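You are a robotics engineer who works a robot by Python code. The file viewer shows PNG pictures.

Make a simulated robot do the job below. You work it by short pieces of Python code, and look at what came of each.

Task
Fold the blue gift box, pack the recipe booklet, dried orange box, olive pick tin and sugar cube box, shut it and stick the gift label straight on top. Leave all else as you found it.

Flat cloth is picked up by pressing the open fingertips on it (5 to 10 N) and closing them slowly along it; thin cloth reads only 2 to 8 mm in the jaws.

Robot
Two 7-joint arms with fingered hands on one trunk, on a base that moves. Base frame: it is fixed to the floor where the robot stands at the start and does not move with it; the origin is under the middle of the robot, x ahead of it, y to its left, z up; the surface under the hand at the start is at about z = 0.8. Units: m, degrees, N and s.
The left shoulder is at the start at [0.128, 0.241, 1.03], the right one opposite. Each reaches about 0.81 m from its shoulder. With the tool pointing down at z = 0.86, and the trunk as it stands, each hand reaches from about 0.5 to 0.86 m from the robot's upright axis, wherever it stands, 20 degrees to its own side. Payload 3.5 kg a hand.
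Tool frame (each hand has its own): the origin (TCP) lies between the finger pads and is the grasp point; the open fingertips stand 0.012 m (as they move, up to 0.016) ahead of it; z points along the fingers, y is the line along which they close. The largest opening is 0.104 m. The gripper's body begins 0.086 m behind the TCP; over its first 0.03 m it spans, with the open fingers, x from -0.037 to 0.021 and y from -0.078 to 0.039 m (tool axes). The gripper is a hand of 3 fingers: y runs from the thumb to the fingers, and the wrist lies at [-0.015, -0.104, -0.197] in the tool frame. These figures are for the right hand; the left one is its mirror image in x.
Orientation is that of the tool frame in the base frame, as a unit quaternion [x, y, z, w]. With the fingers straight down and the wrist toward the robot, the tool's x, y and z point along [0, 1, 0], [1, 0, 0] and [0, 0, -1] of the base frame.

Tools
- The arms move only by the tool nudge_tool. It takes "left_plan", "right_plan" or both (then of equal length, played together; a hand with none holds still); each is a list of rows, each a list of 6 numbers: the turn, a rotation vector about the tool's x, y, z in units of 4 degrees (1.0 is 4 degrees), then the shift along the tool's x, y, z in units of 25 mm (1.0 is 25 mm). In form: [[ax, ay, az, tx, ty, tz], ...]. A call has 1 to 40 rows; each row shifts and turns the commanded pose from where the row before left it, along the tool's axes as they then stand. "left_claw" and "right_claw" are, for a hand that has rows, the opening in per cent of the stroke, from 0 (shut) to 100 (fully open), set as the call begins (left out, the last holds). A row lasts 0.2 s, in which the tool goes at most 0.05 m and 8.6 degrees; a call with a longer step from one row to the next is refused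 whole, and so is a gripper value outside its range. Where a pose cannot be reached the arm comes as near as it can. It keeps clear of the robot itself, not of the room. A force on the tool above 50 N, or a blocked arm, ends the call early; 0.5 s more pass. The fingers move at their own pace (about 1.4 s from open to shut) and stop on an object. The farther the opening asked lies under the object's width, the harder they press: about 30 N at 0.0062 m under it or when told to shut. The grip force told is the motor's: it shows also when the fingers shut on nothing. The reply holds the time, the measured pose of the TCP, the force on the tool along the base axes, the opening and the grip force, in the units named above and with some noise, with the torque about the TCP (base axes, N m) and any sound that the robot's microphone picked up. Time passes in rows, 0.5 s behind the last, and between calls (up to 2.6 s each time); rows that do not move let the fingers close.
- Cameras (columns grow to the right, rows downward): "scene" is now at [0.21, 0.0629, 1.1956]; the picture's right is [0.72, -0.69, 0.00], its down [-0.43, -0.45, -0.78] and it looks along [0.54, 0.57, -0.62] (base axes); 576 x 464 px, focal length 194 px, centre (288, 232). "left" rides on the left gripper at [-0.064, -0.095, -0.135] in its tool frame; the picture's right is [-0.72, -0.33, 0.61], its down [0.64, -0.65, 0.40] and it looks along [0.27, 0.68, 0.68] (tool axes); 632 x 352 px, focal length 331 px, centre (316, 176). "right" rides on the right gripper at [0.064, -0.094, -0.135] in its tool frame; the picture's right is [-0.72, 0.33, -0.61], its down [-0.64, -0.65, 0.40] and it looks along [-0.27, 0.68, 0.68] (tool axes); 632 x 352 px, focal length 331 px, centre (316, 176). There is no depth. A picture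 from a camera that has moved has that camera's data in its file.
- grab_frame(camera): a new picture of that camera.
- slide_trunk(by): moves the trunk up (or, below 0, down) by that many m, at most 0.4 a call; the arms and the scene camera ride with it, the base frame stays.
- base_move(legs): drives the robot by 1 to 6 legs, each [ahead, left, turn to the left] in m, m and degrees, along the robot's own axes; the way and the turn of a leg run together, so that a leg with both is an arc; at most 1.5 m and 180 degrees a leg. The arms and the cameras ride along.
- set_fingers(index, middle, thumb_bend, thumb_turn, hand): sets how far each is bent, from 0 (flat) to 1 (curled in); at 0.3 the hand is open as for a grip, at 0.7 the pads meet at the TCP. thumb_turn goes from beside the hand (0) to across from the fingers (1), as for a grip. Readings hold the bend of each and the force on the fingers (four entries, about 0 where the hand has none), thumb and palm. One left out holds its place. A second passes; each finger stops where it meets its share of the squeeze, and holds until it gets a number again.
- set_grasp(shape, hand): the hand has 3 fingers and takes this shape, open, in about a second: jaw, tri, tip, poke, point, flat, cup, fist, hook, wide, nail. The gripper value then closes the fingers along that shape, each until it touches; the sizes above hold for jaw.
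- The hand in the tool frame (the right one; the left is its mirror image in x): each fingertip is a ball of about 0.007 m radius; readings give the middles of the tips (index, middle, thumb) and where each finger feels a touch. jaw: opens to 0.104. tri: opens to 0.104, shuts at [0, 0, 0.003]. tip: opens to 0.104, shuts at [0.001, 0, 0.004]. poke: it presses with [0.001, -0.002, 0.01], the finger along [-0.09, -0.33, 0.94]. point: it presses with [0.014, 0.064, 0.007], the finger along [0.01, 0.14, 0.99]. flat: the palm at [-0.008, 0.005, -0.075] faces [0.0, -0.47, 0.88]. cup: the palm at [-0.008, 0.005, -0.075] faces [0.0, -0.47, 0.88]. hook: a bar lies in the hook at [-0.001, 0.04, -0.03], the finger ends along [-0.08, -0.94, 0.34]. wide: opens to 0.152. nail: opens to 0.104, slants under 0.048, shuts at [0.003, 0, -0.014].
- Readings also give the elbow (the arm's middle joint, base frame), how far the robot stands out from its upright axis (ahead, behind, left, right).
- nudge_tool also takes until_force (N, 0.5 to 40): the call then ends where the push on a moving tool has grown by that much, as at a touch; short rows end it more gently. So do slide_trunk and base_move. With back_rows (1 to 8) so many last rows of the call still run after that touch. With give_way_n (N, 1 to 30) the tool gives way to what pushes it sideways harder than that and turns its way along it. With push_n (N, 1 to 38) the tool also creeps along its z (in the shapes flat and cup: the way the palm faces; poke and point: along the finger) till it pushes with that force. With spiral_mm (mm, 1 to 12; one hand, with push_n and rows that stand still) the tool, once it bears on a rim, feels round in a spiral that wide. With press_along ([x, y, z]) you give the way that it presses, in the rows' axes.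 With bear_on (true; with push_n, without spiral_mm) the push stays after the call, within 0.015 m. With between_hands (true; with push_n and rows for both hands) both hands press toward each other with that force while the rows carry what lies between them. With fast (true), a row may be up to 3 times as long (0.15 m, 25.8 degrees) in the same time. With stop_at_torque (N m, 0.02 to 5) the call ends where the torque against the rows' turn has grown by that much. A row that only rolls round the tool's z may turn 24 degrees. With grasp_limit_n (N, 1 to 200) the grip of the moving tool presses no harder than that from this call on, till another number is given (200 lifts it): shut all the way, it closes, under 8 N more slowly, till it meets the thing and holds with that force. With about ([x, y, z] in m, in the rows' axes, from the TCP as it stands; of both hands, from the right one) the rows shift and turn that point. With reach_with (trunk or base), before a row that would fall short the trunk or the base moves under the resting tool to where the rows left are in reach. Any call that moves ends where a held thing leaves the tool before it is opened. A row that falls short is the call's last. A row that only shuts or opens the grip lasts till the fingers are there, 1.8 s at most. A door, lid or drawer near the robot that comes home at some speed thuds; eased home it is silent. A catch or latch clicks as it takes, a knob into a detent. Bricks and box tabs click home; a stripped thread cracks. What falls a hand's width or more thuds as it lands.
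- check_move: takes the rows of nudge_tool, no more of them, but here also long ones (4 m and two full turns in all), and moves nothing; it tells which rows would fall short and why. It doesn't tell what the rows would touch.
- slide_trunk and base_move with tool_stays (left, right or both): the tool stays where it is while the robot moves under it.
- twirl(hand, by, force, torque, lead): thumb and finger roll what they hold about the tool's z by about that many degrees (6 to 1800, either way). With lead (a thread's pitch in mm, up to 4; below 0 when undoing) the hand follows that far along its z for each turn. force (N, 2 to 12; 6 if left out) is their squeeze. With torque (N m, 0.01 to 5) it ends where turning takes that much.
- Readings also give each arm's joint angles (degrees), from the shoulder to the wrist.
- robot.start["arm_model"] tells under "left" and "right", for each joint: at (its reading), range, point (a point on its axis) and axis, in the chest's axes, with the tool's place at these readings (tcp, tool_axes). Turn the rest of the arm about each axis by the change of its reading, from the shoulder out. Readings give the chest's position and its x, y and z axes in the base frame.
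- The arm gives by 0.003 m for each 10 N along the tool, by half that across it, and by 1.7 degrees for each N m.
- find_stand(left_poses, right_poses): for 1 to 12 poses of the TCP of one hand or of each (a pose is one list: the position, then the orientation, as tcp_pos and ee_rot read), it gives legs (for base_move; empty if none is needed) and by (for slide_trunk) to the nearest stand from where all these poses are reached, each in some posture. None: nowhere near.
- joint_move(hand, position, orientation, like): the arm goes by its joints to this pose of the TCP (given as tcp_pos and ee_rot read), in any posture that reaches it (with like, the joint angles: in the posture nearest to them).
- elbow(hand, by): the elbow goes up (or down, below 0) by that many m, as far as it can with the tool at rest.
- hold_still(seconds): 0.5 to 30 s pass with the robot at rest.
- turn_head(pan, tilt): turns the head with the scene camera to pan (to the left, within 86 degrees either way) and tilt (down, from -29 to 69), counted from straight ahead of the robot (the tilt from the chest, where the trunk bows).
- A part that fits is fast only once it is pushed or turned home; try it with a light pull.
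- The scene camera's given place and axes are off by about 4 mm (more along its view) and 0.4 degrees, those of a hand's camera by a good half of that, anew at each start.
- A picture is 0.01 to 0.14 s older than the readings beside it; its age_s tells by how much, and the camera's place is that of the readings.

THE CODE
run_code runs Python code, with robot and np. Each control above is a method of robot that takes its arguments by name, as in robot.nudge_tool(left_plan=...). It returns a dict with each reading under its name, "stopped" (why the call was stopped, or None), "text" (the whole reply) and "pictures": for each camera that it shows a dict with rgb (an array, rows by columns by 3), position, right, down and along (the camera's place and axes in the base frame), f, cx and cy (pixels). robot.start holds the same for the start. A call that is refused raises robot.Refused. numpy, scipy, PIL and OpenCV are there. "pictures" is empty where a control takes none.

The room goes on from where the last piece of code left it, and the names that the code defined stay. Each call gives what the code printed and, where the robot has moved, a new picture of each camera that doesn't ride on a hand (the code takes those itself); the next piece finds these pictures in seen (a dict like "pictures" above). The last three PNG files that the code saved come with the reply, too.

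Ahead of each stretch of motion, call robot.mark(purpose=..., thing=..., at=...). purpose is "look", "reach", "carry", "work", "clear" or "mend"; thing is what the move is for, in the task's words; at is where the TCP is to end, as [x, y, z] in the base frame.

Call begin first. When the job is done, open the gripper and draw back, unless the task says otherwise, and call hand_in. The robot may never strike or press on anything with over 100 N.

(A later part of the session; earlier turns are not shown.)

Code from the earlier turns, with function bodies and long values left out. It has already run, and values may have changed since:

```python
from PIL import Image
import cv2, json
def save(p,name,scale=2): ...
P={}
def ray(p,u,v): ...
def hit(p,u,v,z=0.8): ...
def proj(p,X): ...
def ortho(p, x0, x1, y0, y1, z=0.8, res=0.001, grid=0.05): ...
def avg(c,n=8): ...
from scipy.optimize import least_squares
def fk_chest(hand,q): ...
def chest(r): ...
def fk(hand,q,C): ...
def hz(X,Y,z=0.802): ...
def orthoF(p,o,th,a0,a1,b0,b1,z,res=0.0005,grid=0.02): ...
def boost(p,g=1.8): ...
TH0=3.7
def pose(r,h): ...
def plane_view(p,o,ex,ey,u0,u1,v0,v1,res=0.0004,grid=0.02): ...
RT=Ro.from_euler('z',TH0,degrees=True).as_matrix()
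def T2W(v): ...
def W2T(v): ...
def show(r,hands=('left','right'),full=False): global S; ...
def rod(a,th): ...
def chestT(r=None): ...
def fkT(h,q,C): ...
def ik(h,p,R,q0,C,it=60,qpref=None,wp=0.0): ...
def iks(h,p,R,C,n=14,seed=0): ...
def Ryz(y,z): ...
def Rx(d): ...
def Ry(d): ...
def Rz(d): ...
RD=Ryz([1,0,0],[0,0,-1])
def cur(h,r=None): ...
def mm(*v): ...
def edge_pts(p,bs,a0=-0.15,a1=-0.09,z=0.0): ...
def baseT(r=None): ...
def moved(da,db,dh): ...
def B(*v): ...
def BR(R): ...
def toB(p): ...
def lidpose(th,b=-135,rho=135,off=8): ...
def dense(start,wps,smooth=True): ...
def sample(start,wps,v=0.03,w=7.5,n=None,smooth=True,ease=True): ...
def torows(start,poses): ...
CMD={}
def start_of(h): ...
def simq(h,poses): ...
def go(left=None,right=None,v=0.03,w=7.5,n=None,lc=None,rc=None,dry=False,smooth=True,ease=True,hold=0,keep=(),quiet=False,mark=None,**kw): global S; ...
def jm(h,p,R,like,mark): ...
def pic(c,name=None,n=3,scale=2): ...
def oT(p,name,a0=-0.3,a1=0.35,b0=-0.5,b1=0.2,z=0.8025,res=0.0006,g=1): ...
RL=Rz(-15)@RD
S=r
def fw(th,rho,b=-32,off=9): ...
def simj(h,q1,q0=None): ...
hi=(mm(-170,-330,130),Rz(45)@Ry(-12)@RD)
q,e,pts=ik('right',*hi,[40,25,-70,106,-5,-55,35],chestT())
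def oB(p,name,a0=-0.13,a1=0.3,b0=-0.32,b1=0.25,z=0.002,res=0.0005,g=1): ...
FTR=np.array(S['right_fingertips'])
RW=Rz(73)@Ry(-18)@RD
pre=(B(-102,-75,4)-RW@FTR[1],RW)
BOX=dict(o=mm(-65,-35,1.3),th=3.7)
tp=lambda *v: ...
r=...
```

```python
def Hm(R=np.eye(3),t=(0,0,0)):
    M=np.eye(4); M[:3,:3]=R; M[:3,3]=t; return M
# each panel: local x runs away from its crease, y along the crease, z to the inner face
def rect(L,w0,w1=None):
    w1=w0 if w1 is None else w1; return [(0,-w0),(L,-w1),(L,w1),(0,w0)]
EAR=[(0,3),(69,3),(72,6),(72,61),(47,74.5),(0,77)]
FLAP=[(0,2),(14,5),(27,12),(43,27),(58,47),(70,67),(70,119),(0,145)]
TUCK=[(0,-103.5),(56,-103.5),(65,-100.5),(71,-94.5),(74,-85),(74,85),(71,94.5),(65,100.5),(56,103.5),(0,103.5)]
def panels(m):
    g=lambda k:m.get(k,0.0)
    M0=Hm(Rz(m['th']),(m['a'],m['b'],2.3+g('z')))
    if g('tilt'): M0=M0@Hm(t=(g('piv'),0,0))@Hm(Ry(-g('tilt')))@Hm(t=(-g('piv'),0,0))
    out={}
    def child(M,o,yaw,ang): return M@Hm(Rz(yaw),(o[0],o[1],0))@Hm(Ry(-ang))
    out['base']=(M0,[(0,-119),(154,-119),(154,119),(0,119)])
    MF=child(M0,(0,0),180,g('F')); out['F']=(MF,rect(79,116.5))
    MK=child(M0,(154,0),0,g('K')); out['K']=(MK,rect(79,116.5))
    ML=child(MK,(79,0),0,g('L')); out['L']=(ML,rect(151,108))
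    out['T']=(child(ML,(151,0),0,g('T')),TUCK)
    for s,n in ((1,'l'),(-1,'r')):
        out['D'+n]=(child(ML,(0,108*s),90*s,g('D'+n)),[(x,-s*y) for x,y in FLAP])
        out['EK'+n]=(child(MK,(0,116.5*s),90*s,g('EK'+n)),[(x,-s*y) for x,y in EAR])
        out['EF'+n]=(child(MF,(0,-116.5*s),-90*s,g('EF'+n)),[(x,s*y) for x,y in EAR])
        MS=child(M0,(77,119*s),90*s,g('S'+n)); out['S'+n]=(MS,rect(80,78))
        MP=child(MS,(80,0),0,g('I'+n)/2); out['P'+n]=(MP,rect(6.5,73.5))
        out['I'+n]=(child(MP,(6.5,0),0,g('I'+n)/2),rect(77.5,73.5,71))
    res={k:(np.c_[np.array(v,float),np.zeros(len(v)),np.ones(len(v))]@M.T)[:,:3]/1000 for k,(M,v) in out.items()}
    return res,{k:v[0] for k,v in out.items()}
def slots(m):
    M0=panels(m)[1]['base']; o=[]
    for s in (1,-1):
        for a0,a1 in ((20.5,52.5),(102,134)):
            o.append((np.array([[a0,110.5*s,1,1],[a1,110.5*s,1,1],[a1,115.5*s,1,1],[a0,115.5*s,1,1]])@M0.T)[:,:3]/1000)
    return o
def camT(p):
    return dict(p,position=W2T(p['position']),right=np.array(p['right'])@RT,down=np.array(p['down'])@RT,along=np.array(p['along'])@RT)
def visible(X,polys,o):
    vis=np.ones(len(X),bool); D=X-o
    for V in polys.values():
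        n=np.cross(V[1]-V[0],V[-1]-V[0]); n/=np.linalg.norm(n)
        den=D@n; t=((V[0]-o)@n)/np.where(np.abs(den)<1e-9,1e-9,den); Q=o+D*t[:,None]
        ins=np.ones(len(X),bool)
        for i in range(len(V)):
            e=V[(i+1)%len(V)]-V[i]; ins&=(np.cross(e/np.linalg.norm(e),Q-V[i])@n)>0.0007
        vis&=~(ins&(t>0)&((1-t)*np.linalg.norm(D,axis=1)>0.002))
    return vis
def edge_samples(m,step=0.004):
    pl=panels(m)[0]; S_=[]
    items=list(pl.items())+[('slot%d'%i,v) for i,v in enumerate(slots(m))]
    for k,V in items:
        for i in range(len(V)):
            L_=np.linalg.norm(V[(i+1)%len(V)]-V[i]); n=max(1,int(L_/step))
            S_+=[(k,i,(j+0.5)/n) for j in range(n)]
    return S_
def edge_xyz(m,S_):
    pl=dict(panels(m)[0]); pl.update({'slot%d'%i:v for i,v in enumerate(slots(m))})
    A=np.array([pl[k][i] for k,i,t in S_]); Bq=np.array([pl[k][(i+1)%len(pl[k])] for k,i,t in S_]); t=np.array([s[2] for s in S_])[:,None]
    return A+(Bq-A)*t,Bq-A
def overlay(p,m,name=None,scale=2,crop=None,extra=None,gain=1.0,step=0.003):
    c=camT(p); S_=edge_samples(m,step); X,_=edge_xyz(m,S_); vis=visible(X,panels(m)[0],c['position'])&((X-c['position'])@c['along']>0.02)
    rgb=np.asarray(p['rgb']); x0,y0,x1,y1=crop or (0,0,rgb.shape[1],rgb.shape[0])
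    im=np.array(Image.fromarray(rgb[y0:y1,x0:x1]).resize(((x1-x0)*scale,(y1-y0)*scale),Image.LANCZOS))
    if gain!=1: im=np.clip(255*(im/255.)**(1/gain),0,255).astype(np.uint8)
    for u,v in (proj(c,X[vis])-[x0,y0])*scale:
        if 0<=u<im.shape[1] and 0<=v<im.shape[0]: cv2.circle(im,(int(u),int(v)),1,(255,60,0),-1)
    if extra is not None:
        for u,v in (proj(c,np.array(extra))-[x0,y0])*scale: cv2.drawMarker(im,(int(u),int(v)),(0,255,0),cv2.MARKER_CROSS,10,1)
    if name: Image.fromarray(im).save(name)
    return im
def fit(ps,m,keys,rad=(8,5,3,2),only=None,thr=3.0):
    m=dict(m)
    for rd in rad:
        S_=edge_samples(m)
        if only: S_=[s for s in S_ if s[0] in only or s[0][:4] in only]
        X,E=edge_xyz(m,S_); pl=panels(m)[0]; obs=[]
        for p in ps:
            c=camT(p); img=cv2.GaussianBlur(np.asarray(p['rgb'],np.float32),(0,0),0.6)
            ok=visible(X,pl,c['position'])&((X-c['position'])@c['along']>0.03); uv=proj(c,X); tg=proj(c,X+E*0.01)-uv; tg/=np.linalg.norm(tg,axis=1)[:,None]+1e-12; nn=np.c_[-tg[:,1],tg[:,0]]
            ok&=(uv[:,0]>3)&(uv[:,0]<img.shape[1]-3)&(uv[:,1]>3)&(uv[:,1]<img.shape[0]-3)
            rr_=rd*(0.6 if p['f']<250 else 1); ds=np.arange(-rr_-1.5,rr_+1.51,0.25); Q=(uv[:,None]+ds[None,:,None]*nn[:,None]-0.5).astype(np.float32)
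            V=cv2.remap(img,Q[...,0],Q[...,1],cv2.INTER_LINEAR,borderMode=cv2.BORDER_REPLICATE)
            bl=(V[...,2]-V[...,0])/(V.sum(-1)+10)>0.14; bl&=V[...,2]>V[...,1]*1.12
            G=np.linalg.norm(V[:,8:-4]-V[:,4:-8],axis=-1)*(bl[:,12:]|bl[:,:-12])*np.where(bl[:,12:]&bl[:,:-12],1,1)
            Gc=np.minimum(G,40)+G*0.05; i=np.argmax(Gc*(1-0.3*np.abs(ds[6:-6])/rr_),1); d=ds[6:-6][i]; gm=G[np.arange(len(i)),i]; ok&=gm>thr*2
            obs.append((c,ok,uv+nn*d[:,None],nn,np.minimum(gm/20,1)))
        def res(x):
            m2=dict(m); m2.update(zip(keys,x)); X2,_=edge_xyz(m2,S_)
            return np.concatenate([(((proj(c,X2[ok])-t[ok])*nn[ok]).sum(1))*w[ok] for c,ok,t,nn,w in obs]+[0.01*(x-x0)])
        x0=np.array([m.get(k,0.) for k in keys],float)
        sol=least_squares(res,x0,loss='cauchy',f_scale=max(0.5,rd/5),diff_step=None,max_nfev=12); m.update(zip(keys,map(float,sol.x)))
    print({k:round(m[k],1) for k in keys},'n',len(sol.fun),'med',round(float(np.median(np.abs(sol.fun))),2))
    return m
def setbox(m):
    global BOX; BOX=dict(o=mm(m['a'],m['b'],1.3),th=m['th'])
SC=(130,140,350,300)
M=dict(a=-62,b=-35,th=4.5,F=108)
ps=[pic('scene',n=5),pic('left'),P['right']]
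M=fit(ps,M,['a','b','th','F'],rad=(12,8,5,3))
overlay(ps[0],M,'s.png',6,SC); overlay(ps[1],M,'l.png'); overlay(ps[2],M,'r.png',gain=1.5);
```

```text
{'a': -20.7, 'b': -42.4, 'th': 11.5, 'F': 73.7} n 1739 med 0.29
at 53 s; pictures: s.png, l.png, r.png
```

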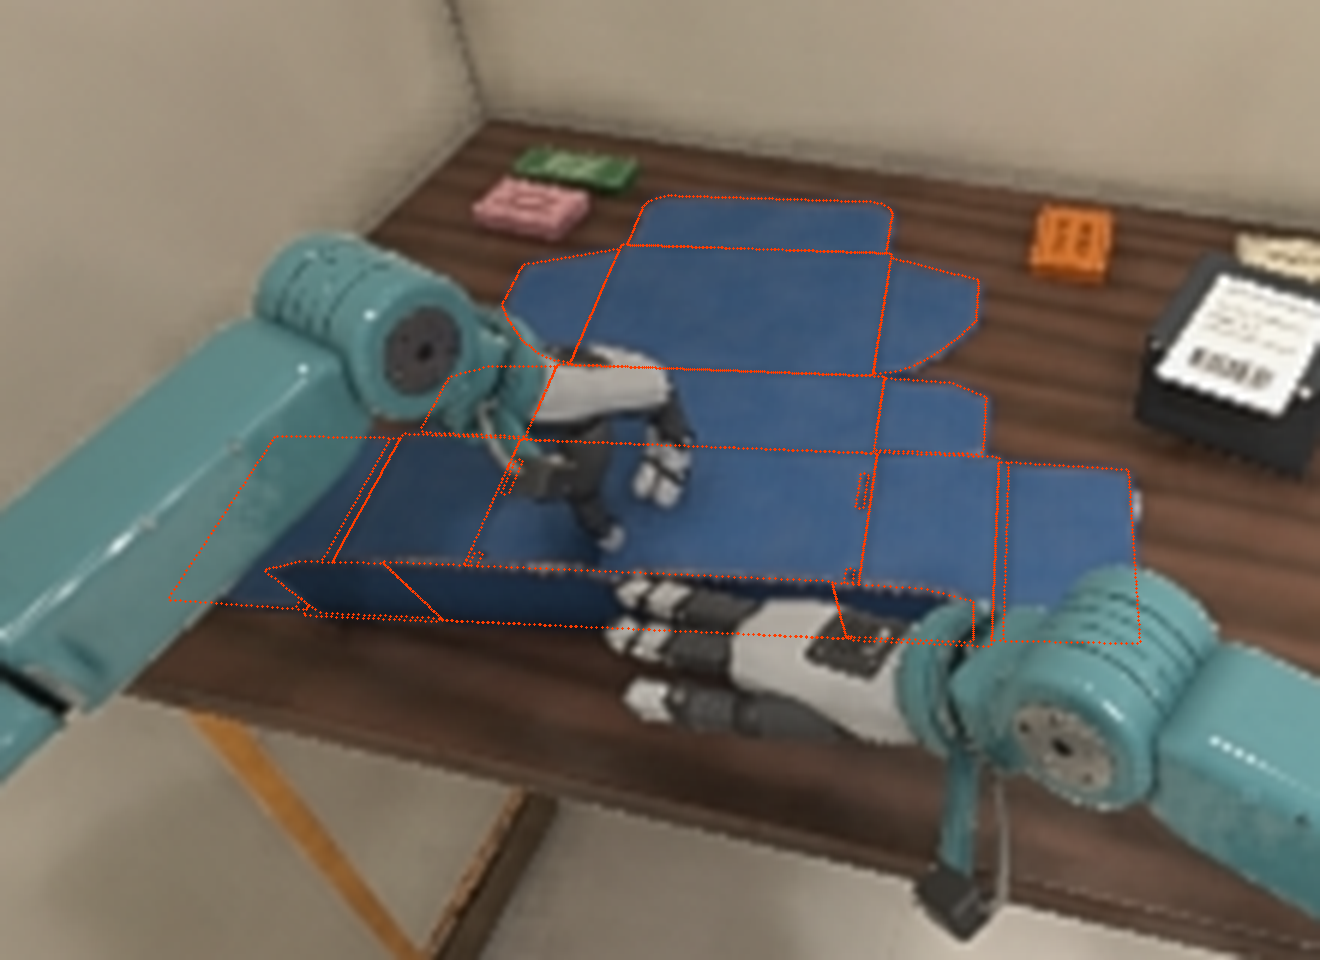

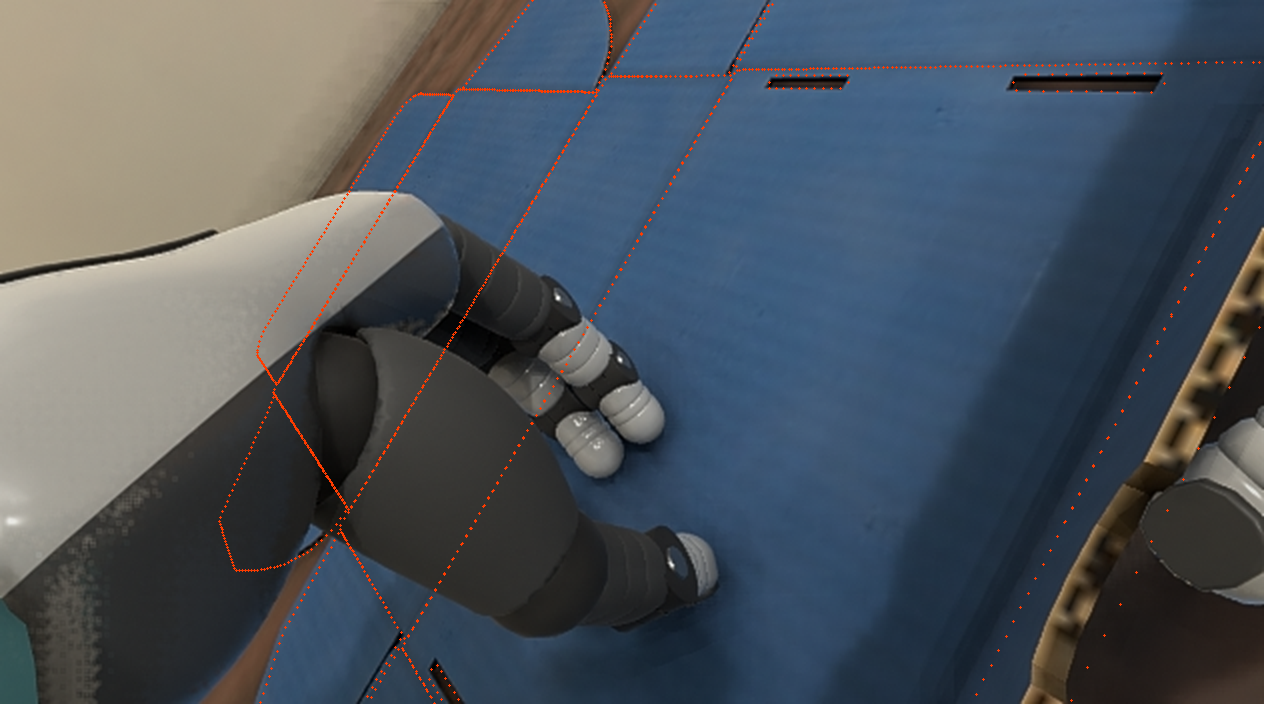

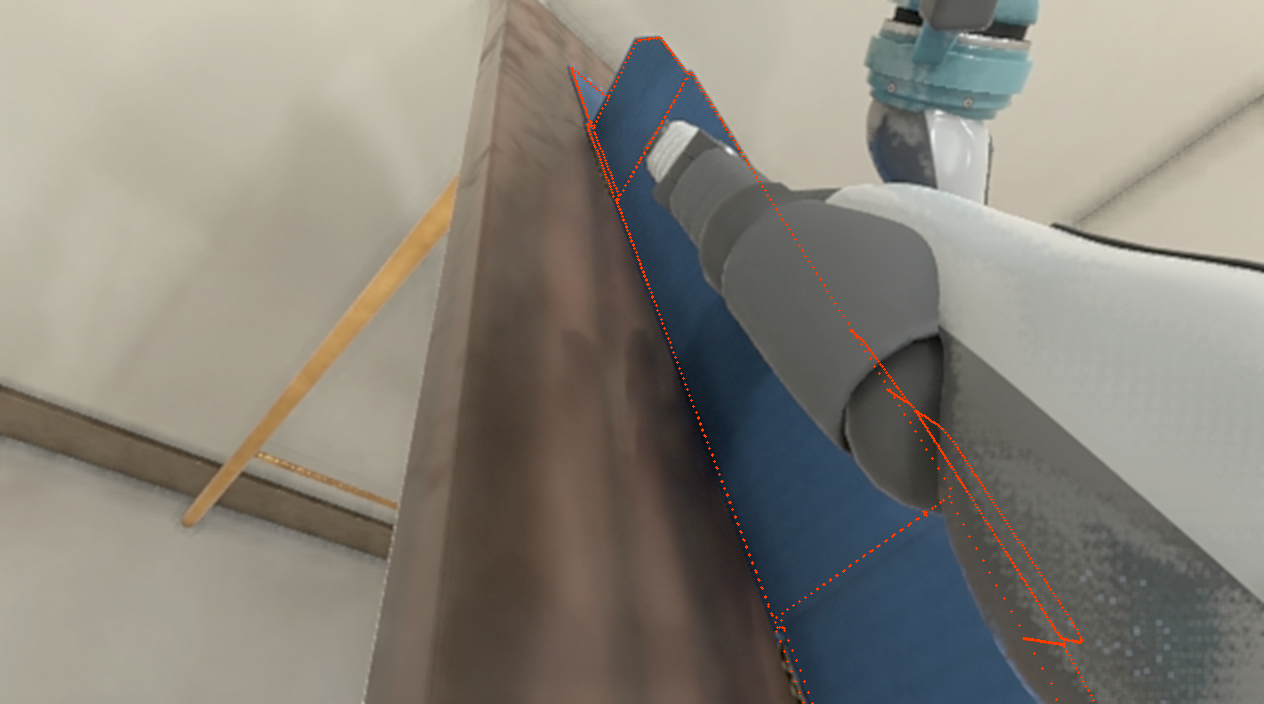

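```python
r=robot.hold_still(seconds=1.0); show(r); print(r['chest position'],r['right_fingertips'],r['left_fingertips'])
ps=[pic('scene',n=5),pic('left'),pic('right')]
M=fit(ps,M,['a','b','th','F'],rad=(5,3,2))
```

```text
t 53.9 stopped: None
left T [55.6 -5.7 14.6] y [ 0.97 -0.26  0.  ] z [ 0.  0. -1.] F [-1.3  0.6  7.3] w 0.0252 gf 0.1 ff [4.2, 0.0, 0.1, 0.0, 3.5, 0.0]
   q [39.9, 41.1, -25.7, 85.2, 47.1, -62.5, 1.1] elbowT [-312.   93.  185.] tipsT [[72.6, -16.5, 10.3], [77.8, -0.5, 10.9], [36.7, 0.7, 10.6]]
right T [ -83.8 -149.8   16.8] y [0.28 0.91 0.31] z [ 0.09  0.3  -0.95] F [-1.5 -0.2 -1. ] w 0.0 gf 0.1 ff [0.1, 1.9, 0.0, 0.1, 0.1, 0.1]
   q [58.4, 3.0, -76.6, 80.3, 51.0, -36.8, -2.9] elbowT [-226. -565.  184.] tipsT [[-70.2, -66.9, 66.4], [-46.2, -61.5, 66.1], [-111.5, -101.3, 78.4]]
   * left_mean force [-1.49, 0.23, 7.31]
   * left_still pressing with 8
   * left_touch [[-0.0101, 0.0197, 0.0124], None, [-0.0038, -0.0235, 0.0119]]
   * right_mean force [-1.33, -0.73, -0.32]
   * right_touch [None, [-0.0161, 0.1093, -0.0183], None]
[-0.1519, 0.1476, 1.1756] [[0.0111, 0.0946, -0.0211], [-0.0103, 0.106, -0.017], [0.0405, 0.0557, -0.0466]] [[-0.006, 0.0192, 0.0043], [0.0108, 0.02, 0.0038], [0.0012, -0.02, 0.004]]
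{'a': -15.0, 'b': -42.5, 'th': 11.8, 'F': 67.6} n 1607 med 0.21
at 54 s; pictures: scene
```

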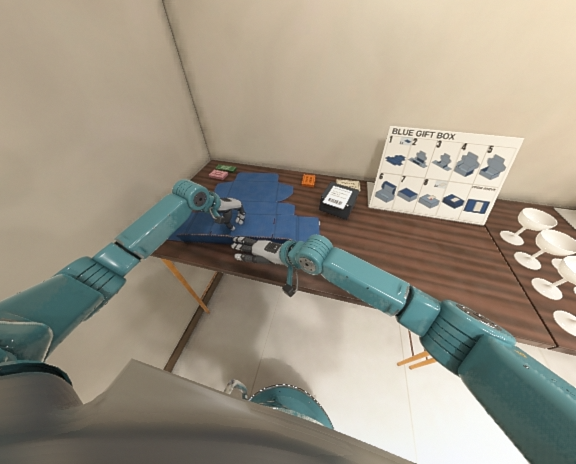

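```python
setbox(M); FTR=np.array([[0.0111,0.0946,-0.0211],[-0.0103,0.1045,-0.0165],[0.0405,0.0557,-0.0466]])
RW=Rz(76)@Ry(-18)@RD
print(toB(cur('right')[0]+cur('right')[1]@FTR[1]))
r=go(right=[fw(52,66,-20),fw(36,64,-25)],v=0.014,mark=('mend','front wall of the blue gift box'))
p0,R0=cur('left')
r=go(left=[(p0+mm(2,0,9),RL),(B(108,-5,22),RL)],v=0.012,lc=0,hold=2,mark=('mend','blue gift box'))
ps=[pic('scene',n=5),pic('left'),pic('right')]
M=fit(ps,dict(M,F=50),['a','b','th','F'],rad=(12,8,5,3,2))
overlay(ps[0],M,'s.png',6,SC); overlay(ps[2],M,'r.png',gain=1.5);
```

```text
[-35.0718 -13.3912  63.8205]
t 55.3 stopped: None
right T [-100.1 -166.3  -13.8] y [0.22 0.92 0.31] z [ 0.08  0.3  -0.95] F [-2.6  3.3  1.8] w 0.0 gf 0.2 ff [0.0, 3.2, 0.1, 0.0, 0.0, 0.0]
   q [56.4, 6.0, -79.2, 80.6, 55.5, -32.8, -9.7] elbowT [-236. -581.  170.] tipsT [[-91.4, -82.5, 35.7], [-67.4, -74.3, 43.3], [-130.5, -119.2, 47.6]]
   * left_still pressing with 8
   * left_touch [[-0.0096, 0.0221, 0.013], None, [-0.0051, -0.023, 0.012]]
   * right_touch [None, [-0.0143, 0.1135, -0.0315], None]
   * right joints allow a turn about the tool's z of [60.0, -70.0]
t 57.2 stopped: None
left T [ 90.2 -25.7  18.2] y [ 0.97 -0.26 -0.01] z [-0.01  0.   -1.  ] F [-0.6 -0.1  0.2] w 0.0 gf 30.3 ff [0.1, 0.0, 0.0, 0.0, 0.0, 0.0]
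   q [47.3, 35.0, -28.6, 76.3, 44.9, -63.1, -0.5] elbowT [-282.   66.  190.] tipsT [[89.1, -31.2, 15.3], [94.0, -13.2, 15.8], [89.9, -23.6, 17.1]]
   * left_mean force [0.17, 0.14, 0.29]
   * right_mean force [0.02, 0.03, -0.06]
   * left joints allow a turn about the tool's z of [50.0, -110.0]
{'a': -10.3, 'b': -48.8, 'th': 13.8, 'F': 42.0} n 1747 med 0.27
at 57 s; pictures: scene, s.png, r.png
```

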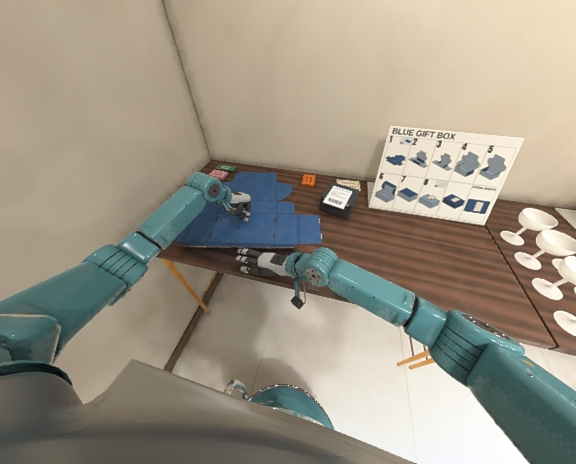

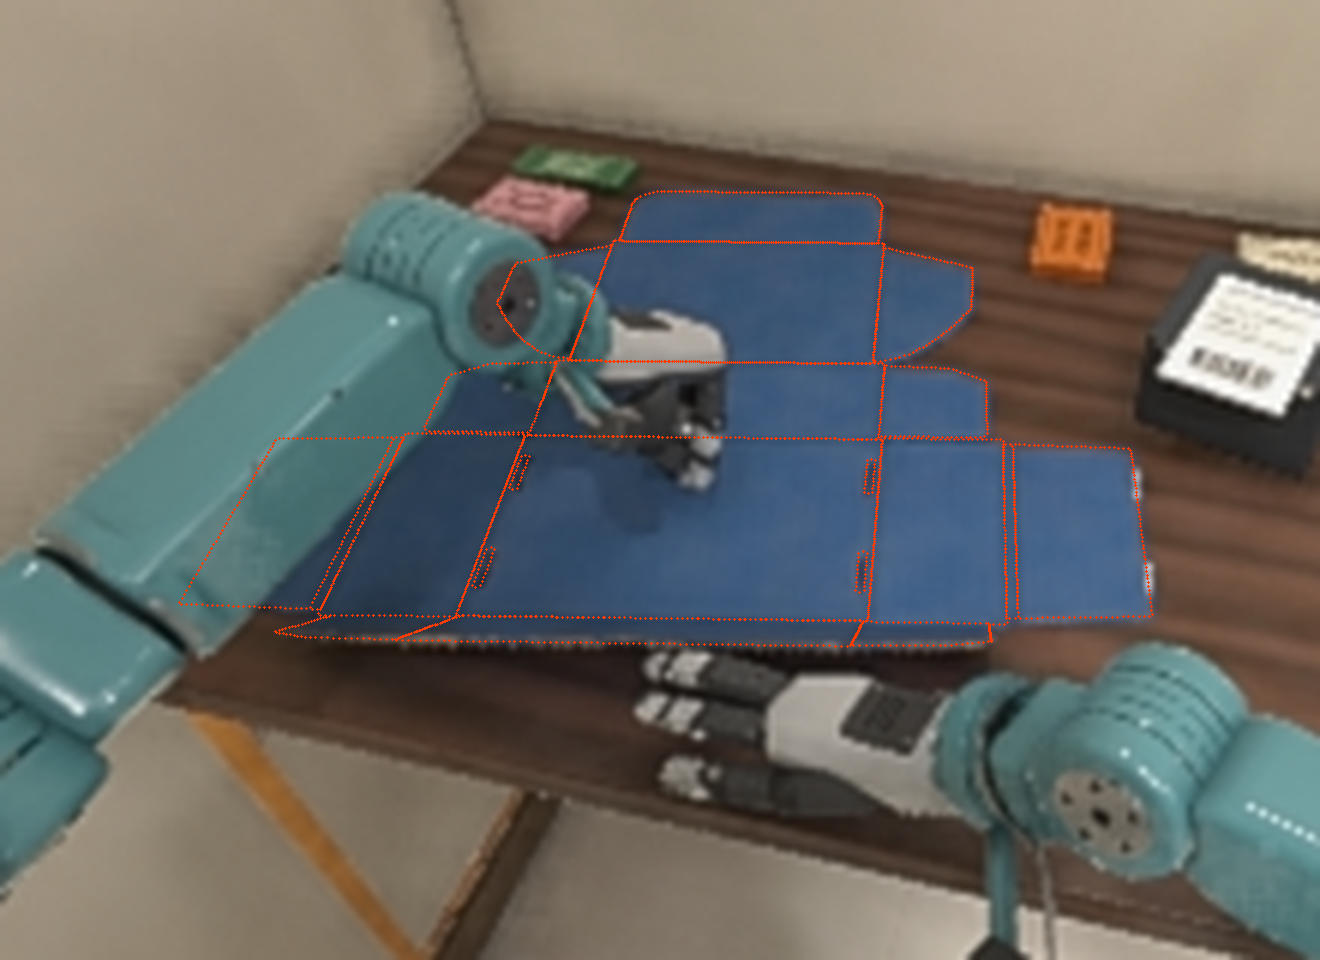

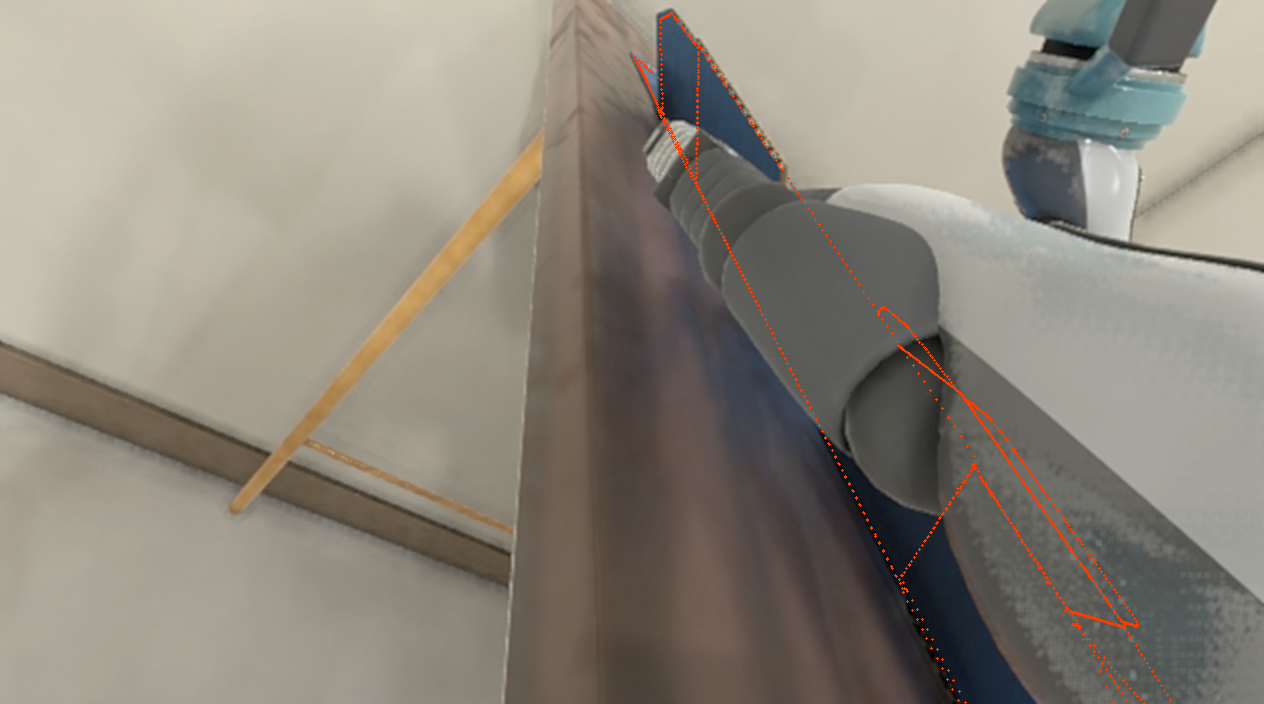

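```python
setbox(M)
p0,R0=cur('left')
r=go(left=[(np.r_[p0[:2]+mm(4,0),0.0085],RL)],n=3,hold=2,keep=('left',),mark=('work','blue gift box'))
print(toB(cur('left')[0]))
```

```text
t 58.3 stopped: None
left T [ 95.  -26.4  12.1] y [ 0.97 -0.25  0.01] z [ 0.   -0.01 -1.  ] F [-2.5  0.1  7.3] w 0.0 gf 30.5 ff [0.0, 0.0, 0.1, 0.0, 0.0, 0.0]
   q [47.4, 34.3, -28.5, 74.4, 44.8, -61.6, -1.0] elbowT [-278.   62.  186.] tipsT [[92.2, -32.7, 10.8], [98.6, -13.9, 9.6], [95.3, -23.3, 12.2]]
   * left_mean force [-2.25, -0.94, 7.7]
   * right_mean force [0.1, -0.17, 0.26]
   * left joints allow a turn about the tool's z of [50.0, -110.0]
[107.5723  -3.2814  10.8   ]
at 58 s; pictures: scene
```

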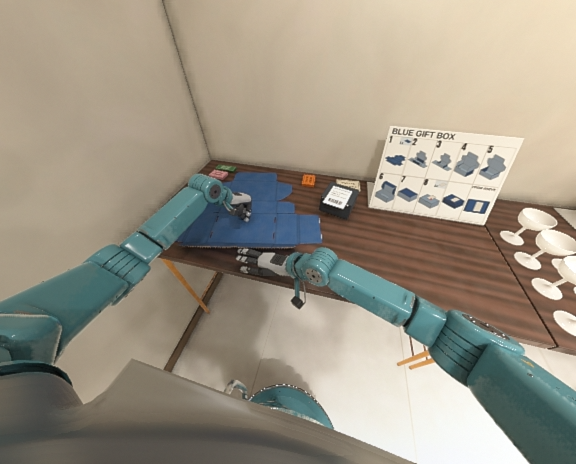

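```python
pc=CMD['left'][0]
r=go(left=[(pc+mm(-3,0,-4.5),RL)],n=2,keep=('left',),mark=('work','blue gift box'))
ps=[pic('scene',n=3),pic('left'),pic('right')]
M=fit(ps,M,['a','b','th','F'],rad=(5,3,2)); setbox(M)
RW=Rz(74)@Ry(-20)@RD
path=[fw(30,66,-25),fw(42,58,-25),fw(60,57,-25),fw(75,57,-25),fw(90,57,-25),fw(105,57,-25),fw(122,57,-25)]
print(toB(cur('right')[0]+cur('right')[1]@FTR[1]))
go(right=path,dry=True)
```

```text
t 58.9 stopped: None
left T [ 94.7 -26.4  12.1] y [ 0.97 -0.25  0.01] z [ 0.01 -0.01 -1.  ] F [ 3.   1.4 13.4] w 0.0 gf 30.0 ff [0.0, 0.0, 0.0, 0.0, 0.0, 0.0]
   q [47.0, 34.5, -28.3, 74.9, 44.7, -61.2, -0.9] elbowT [-278.   65.  187.] tipsT [[92.0, -32.7, 10.7], [98.3, -13.9, 9.6], [95.0, -23.2, 12.2]]
   * left joints allow a turn about the tool's z of [50.0, -110.0]
{'a': -10.0, 'b': -47.8, 'th': 13.5, 'F': 41.8} n 1725 med 0.25
[-60.7907 -17.4725  30.6883]
right model: err 0.0000 q [ 64.  -2. -77.  59.  80. -29. -32.] elbow [-210. -539.  206.] wrist [ -49. -316.  154.]
CHECK 5 rows: every row is in reach
right fingertips at the last pose, as now bent (base frame): [[0.303, 0.443, 0.858], [0.327, 0.449, 0.859], [0.265, 0.405, 0.868]]
at 59 s; pictures: scene
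```

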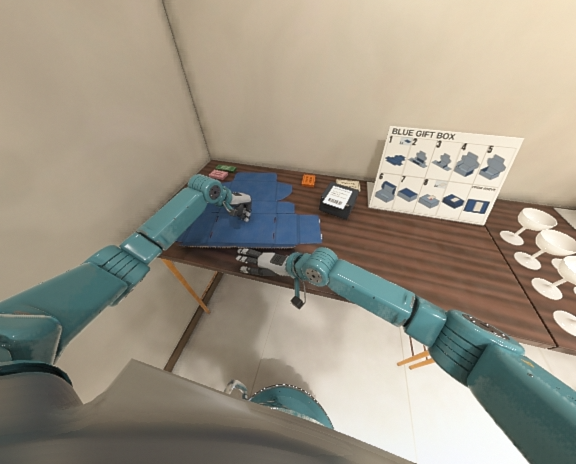

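```python
pc=CMD['left'][0]
r=go(left=[(pc+mm(0.5,0,-3),RL)],n=1,keep=('left',),mark=('work','blue gift box'),quiet=True)
r=go(right=path,v=0.011,hold=2,mark=('work','front wall of the blue gift box')); show(r,('left',))
ps=[pic('scene',n=3),pic('left'),pic('right')]
M=fit(ps,dict(M,F=118),['a','b','th','F'],rad=(12,8,5,3,2)); setbox(M)
overlay(ps[0],M,'s.png',6,SC); overlay(ps[1],M,'l.png',gain=1.2);
```

```text
t 62.4 stopped: None
right T [ -18.9 -151.     4. ] y [0.25 0.9  0.35] z [ 0.09  0.33 -0.94] F [-1.8 -1.1  1.3] w 0.0 gf 0.1 ff [0.0, 2.1, 0.0, 0.0, 0.0, 0.1]
   q [63.7, -2.5, -76.5, 57.9, 80.8, -29.9, -33.9] elbowT [-207. -537.  206.] tipsT [[-8.0, -69.8, 58.9], [17.3, -63.0, 67.9], [-48.5, -105.4, 66.9]]
   * left_mean force [0.94, 0.02, 17.18]
   * right_mean force [-3.49, -0.97, -0.47]
   * right_touch [None, [-0.0171, 0.116, -0.0248], None]
   * right joints allow a turn about the tool's z of [0.0, 0.0]
t 62.4 stopped: None
left T [ 95.  -26.5  11.9] y [ 0.97 -0.25  0.01] z [ 0.01 -0.01 -1.  ] F [ 0.7 -0.1 17.2] w 0.0 gf 30.3 ff [0.1, 0.0, 0.1, 0.1, 0.0, 0.1]
   q [47.0, 34.4, -28.3, 74.6, 44.8, -60.9, -1.0] elbowT [-279.   64.  187.] tipsT [[92.0, -31.7, 10.2], [98.6, -14.0, 9.5], [95.3, -23.4, 12.0]]
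   * left_mean force [0.94, 0.02, 17.18]
   * right_mean force [-3.49, -0.97, -0.47]
   * right_touch [None, [-0.0171, 0.116, -0.0248], None]
   * right joints allow a turn about the tool's z of [0.0, 0.0]
{'a': -12.2, 'b': -48.3, 'th': 13.9, 'F': 119.5} n 1445 med 0.25
at 62 s; pictures: scene, s.png, l.png
```

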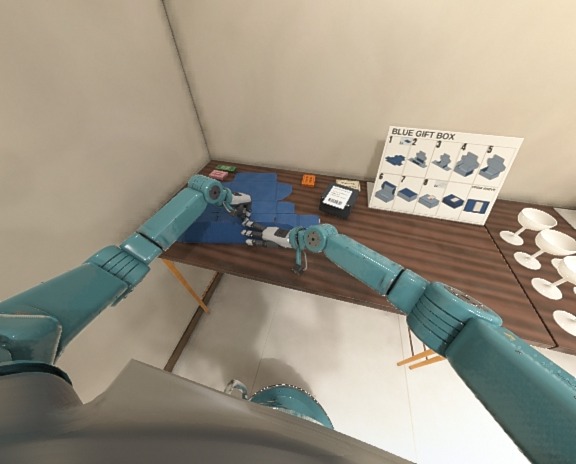

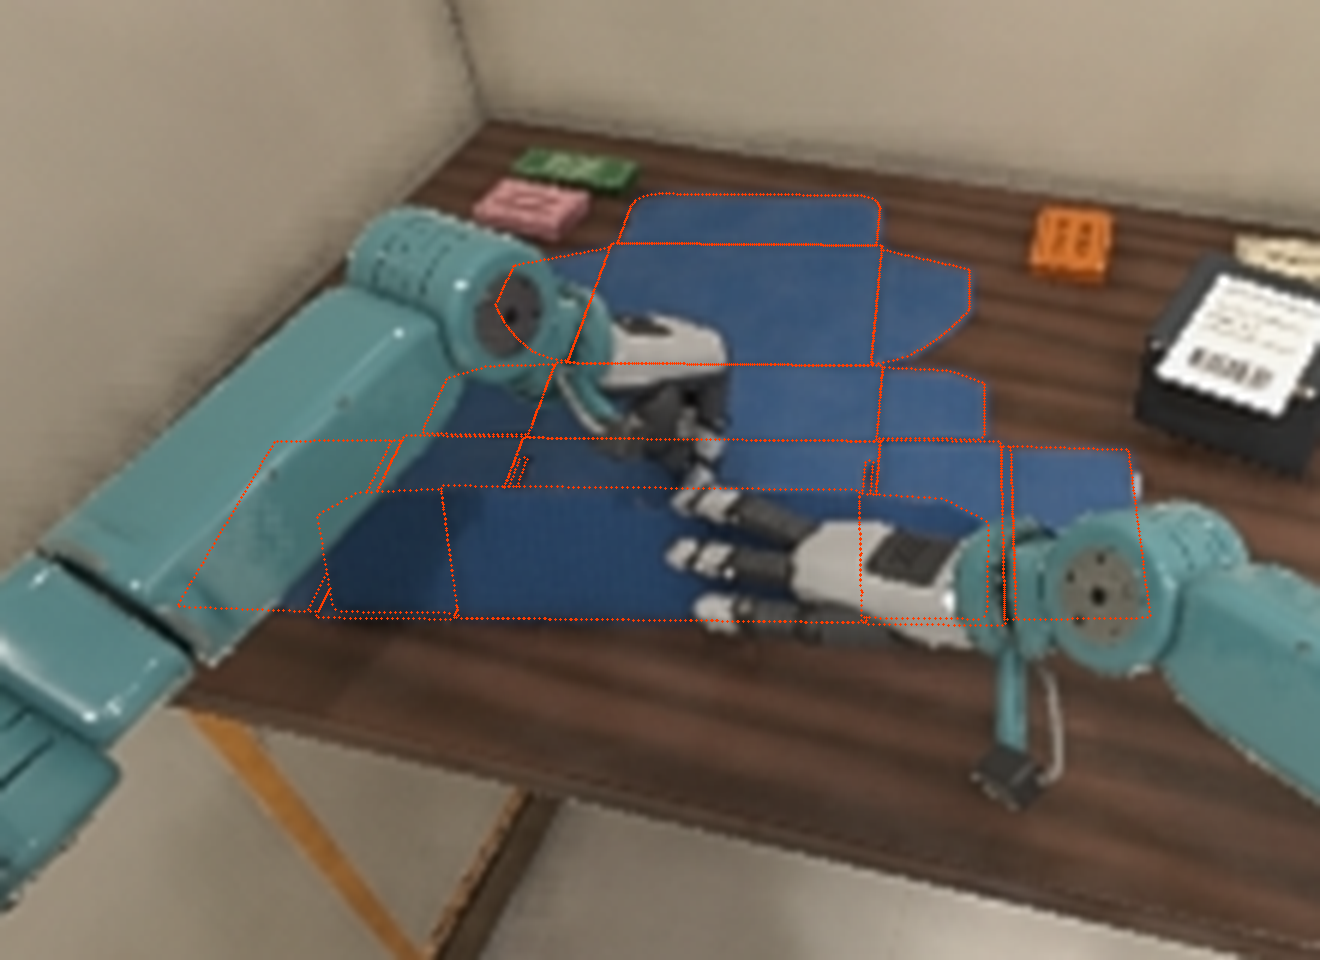

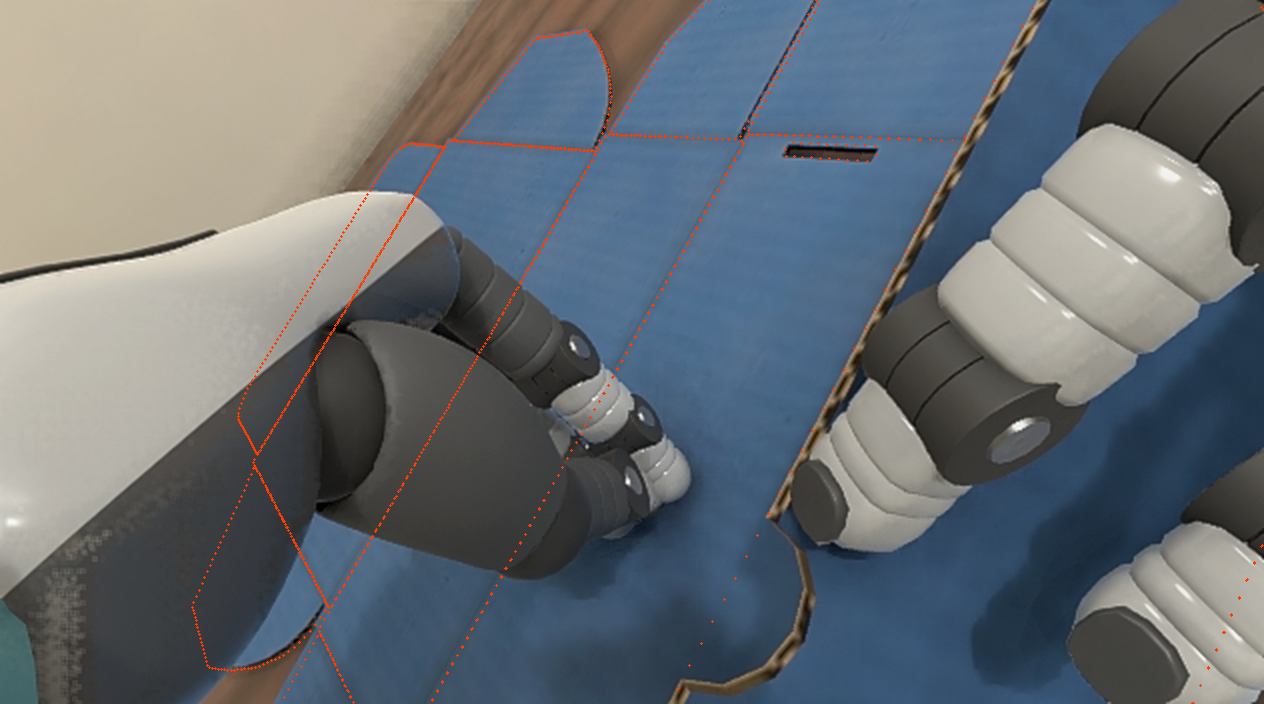

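```python
r=go(right=[fw(100,52,-25),fw(80,53,-25),fw(64,56,-25)],v=0.018,mark=('clear','front wall of the blue gift box'))
ps=[pic('scene',n=3),pic('left'),pic('right')]
M=fit(ps,dict(M,F=82),['a','b','th','F'],rad=(16,10,5,3,2)); setbox(M)
overlay(ps[0],M,'s.png',6,SC); overlay(ps[2],M,'r.png',gain=1.4);
```

```text
t 64.0 stopped: None
right T [ -72.2 -165.6    5.6] y [0.26 0.89 0.37] z [ 0.11  0.36 -0.93] F [-2.7 -2.3  7.9] w 0.0 gf 0.1 ff [0.0, 8.8, 0.1, 0.0, 0.0, 0.0]
   q [59.9, 6.7, -80.8, 78.5, 58.6, -27.3, -8.4] elbowT [-221. -584.  188.] tipsT [[-59.8, -85.7, 62.9], [-35.4, -78.2, 74.1], [-101.6, -121.1, 69.5]]
   * right_touch [None, [-0.0144, 0.1206, -0.029], None]
   * right joints allow a turn about the tool's z of [60.0, -10.0]
{'a': -10.9, 'b': -47.5, 'th': 13.8, 'F': 71.2} n 1643 med 0.23
at 64 s; pictures: scene, s.png, r.png
```

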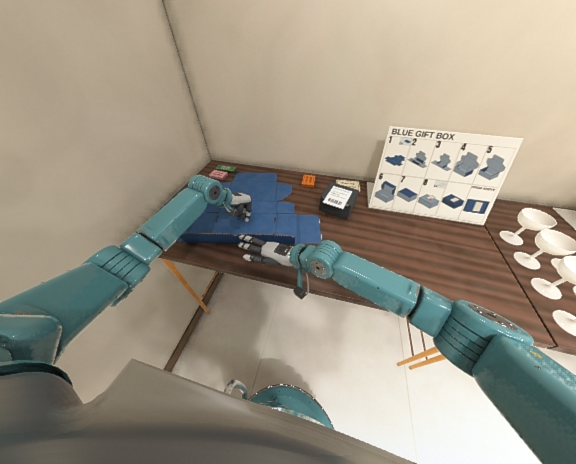

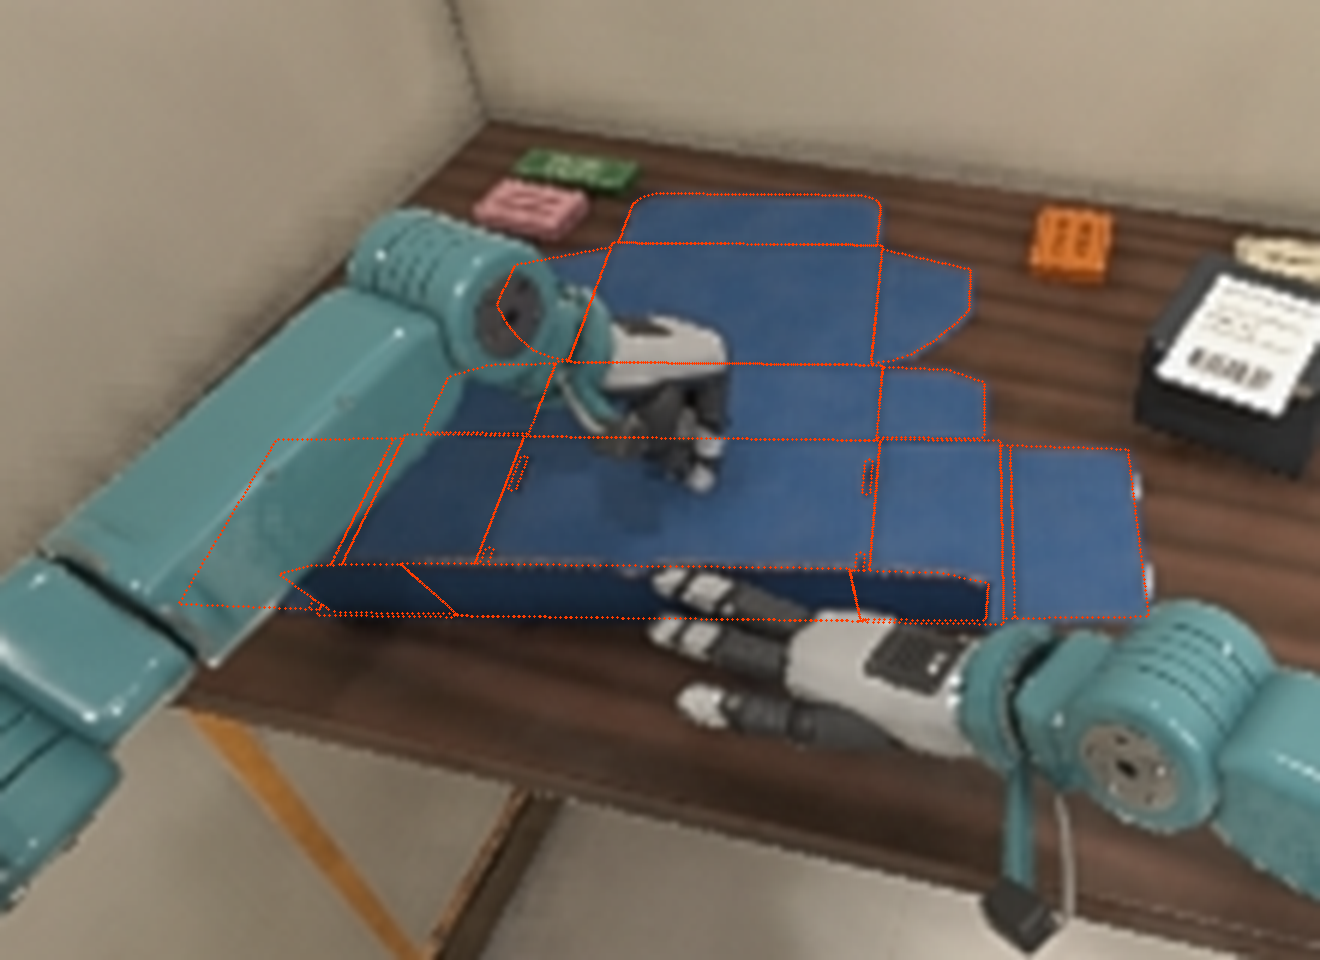

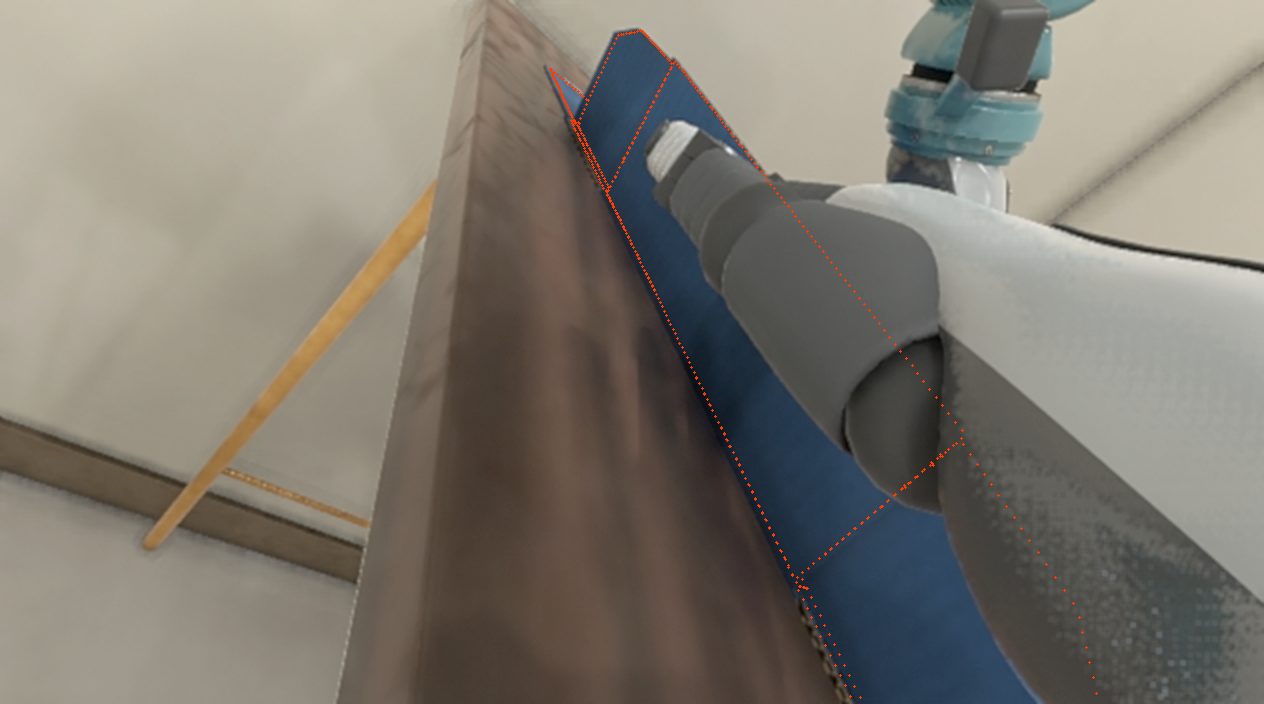

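```python
p0,R0=cur('right')
r=go(right=[(p0+mm(2,0,30),RW),(p0+mm(-25,-12,36),RW)],v=0.015,smooth=False,mark=('mend','front wall of the blue gift box'))
ps=[pic('scene',n=3),pic('left'),pic('right')]
M=fit(ps,dict(M,F=78),['a','b','th','F'],rad=(16,10,5,3,2)); setbox(M)
overlay(ps[0],M,'s.png',6,SC); overlay(ps[2],M,'r.png',gain=1.4);
```

```text
t 65.9 stopped: None
right T [ -97.2 -177.3   33.9] y [0.27 0.91 0.31] z [ 0.08  0.3  -0.95] F [ 0.5  1.2 -0.2] w 0.0 gf 0.0 ff [0.0, 0.0, 0.0, 0.0, 0.0, 0.0]
   q [61.0, 9.6, -78.8, 89.7, 51.3, -37.8, 2.2] elbowT [-220. -599.  193.] tipsT [[-85.4, -93.0, 88.0], [-58.9, -92.6, 80.1], [-125.2, -129.3, 95.8]]
   * right joints allow a turn about the tool's z of [70.0, -90.0]
{'a': -10.7, 'b': -47.4, 'th': 13.7, 'F': 56.8} n 1611 med 0.28
at 66 s; pictures: scene, s.png, r.png
```

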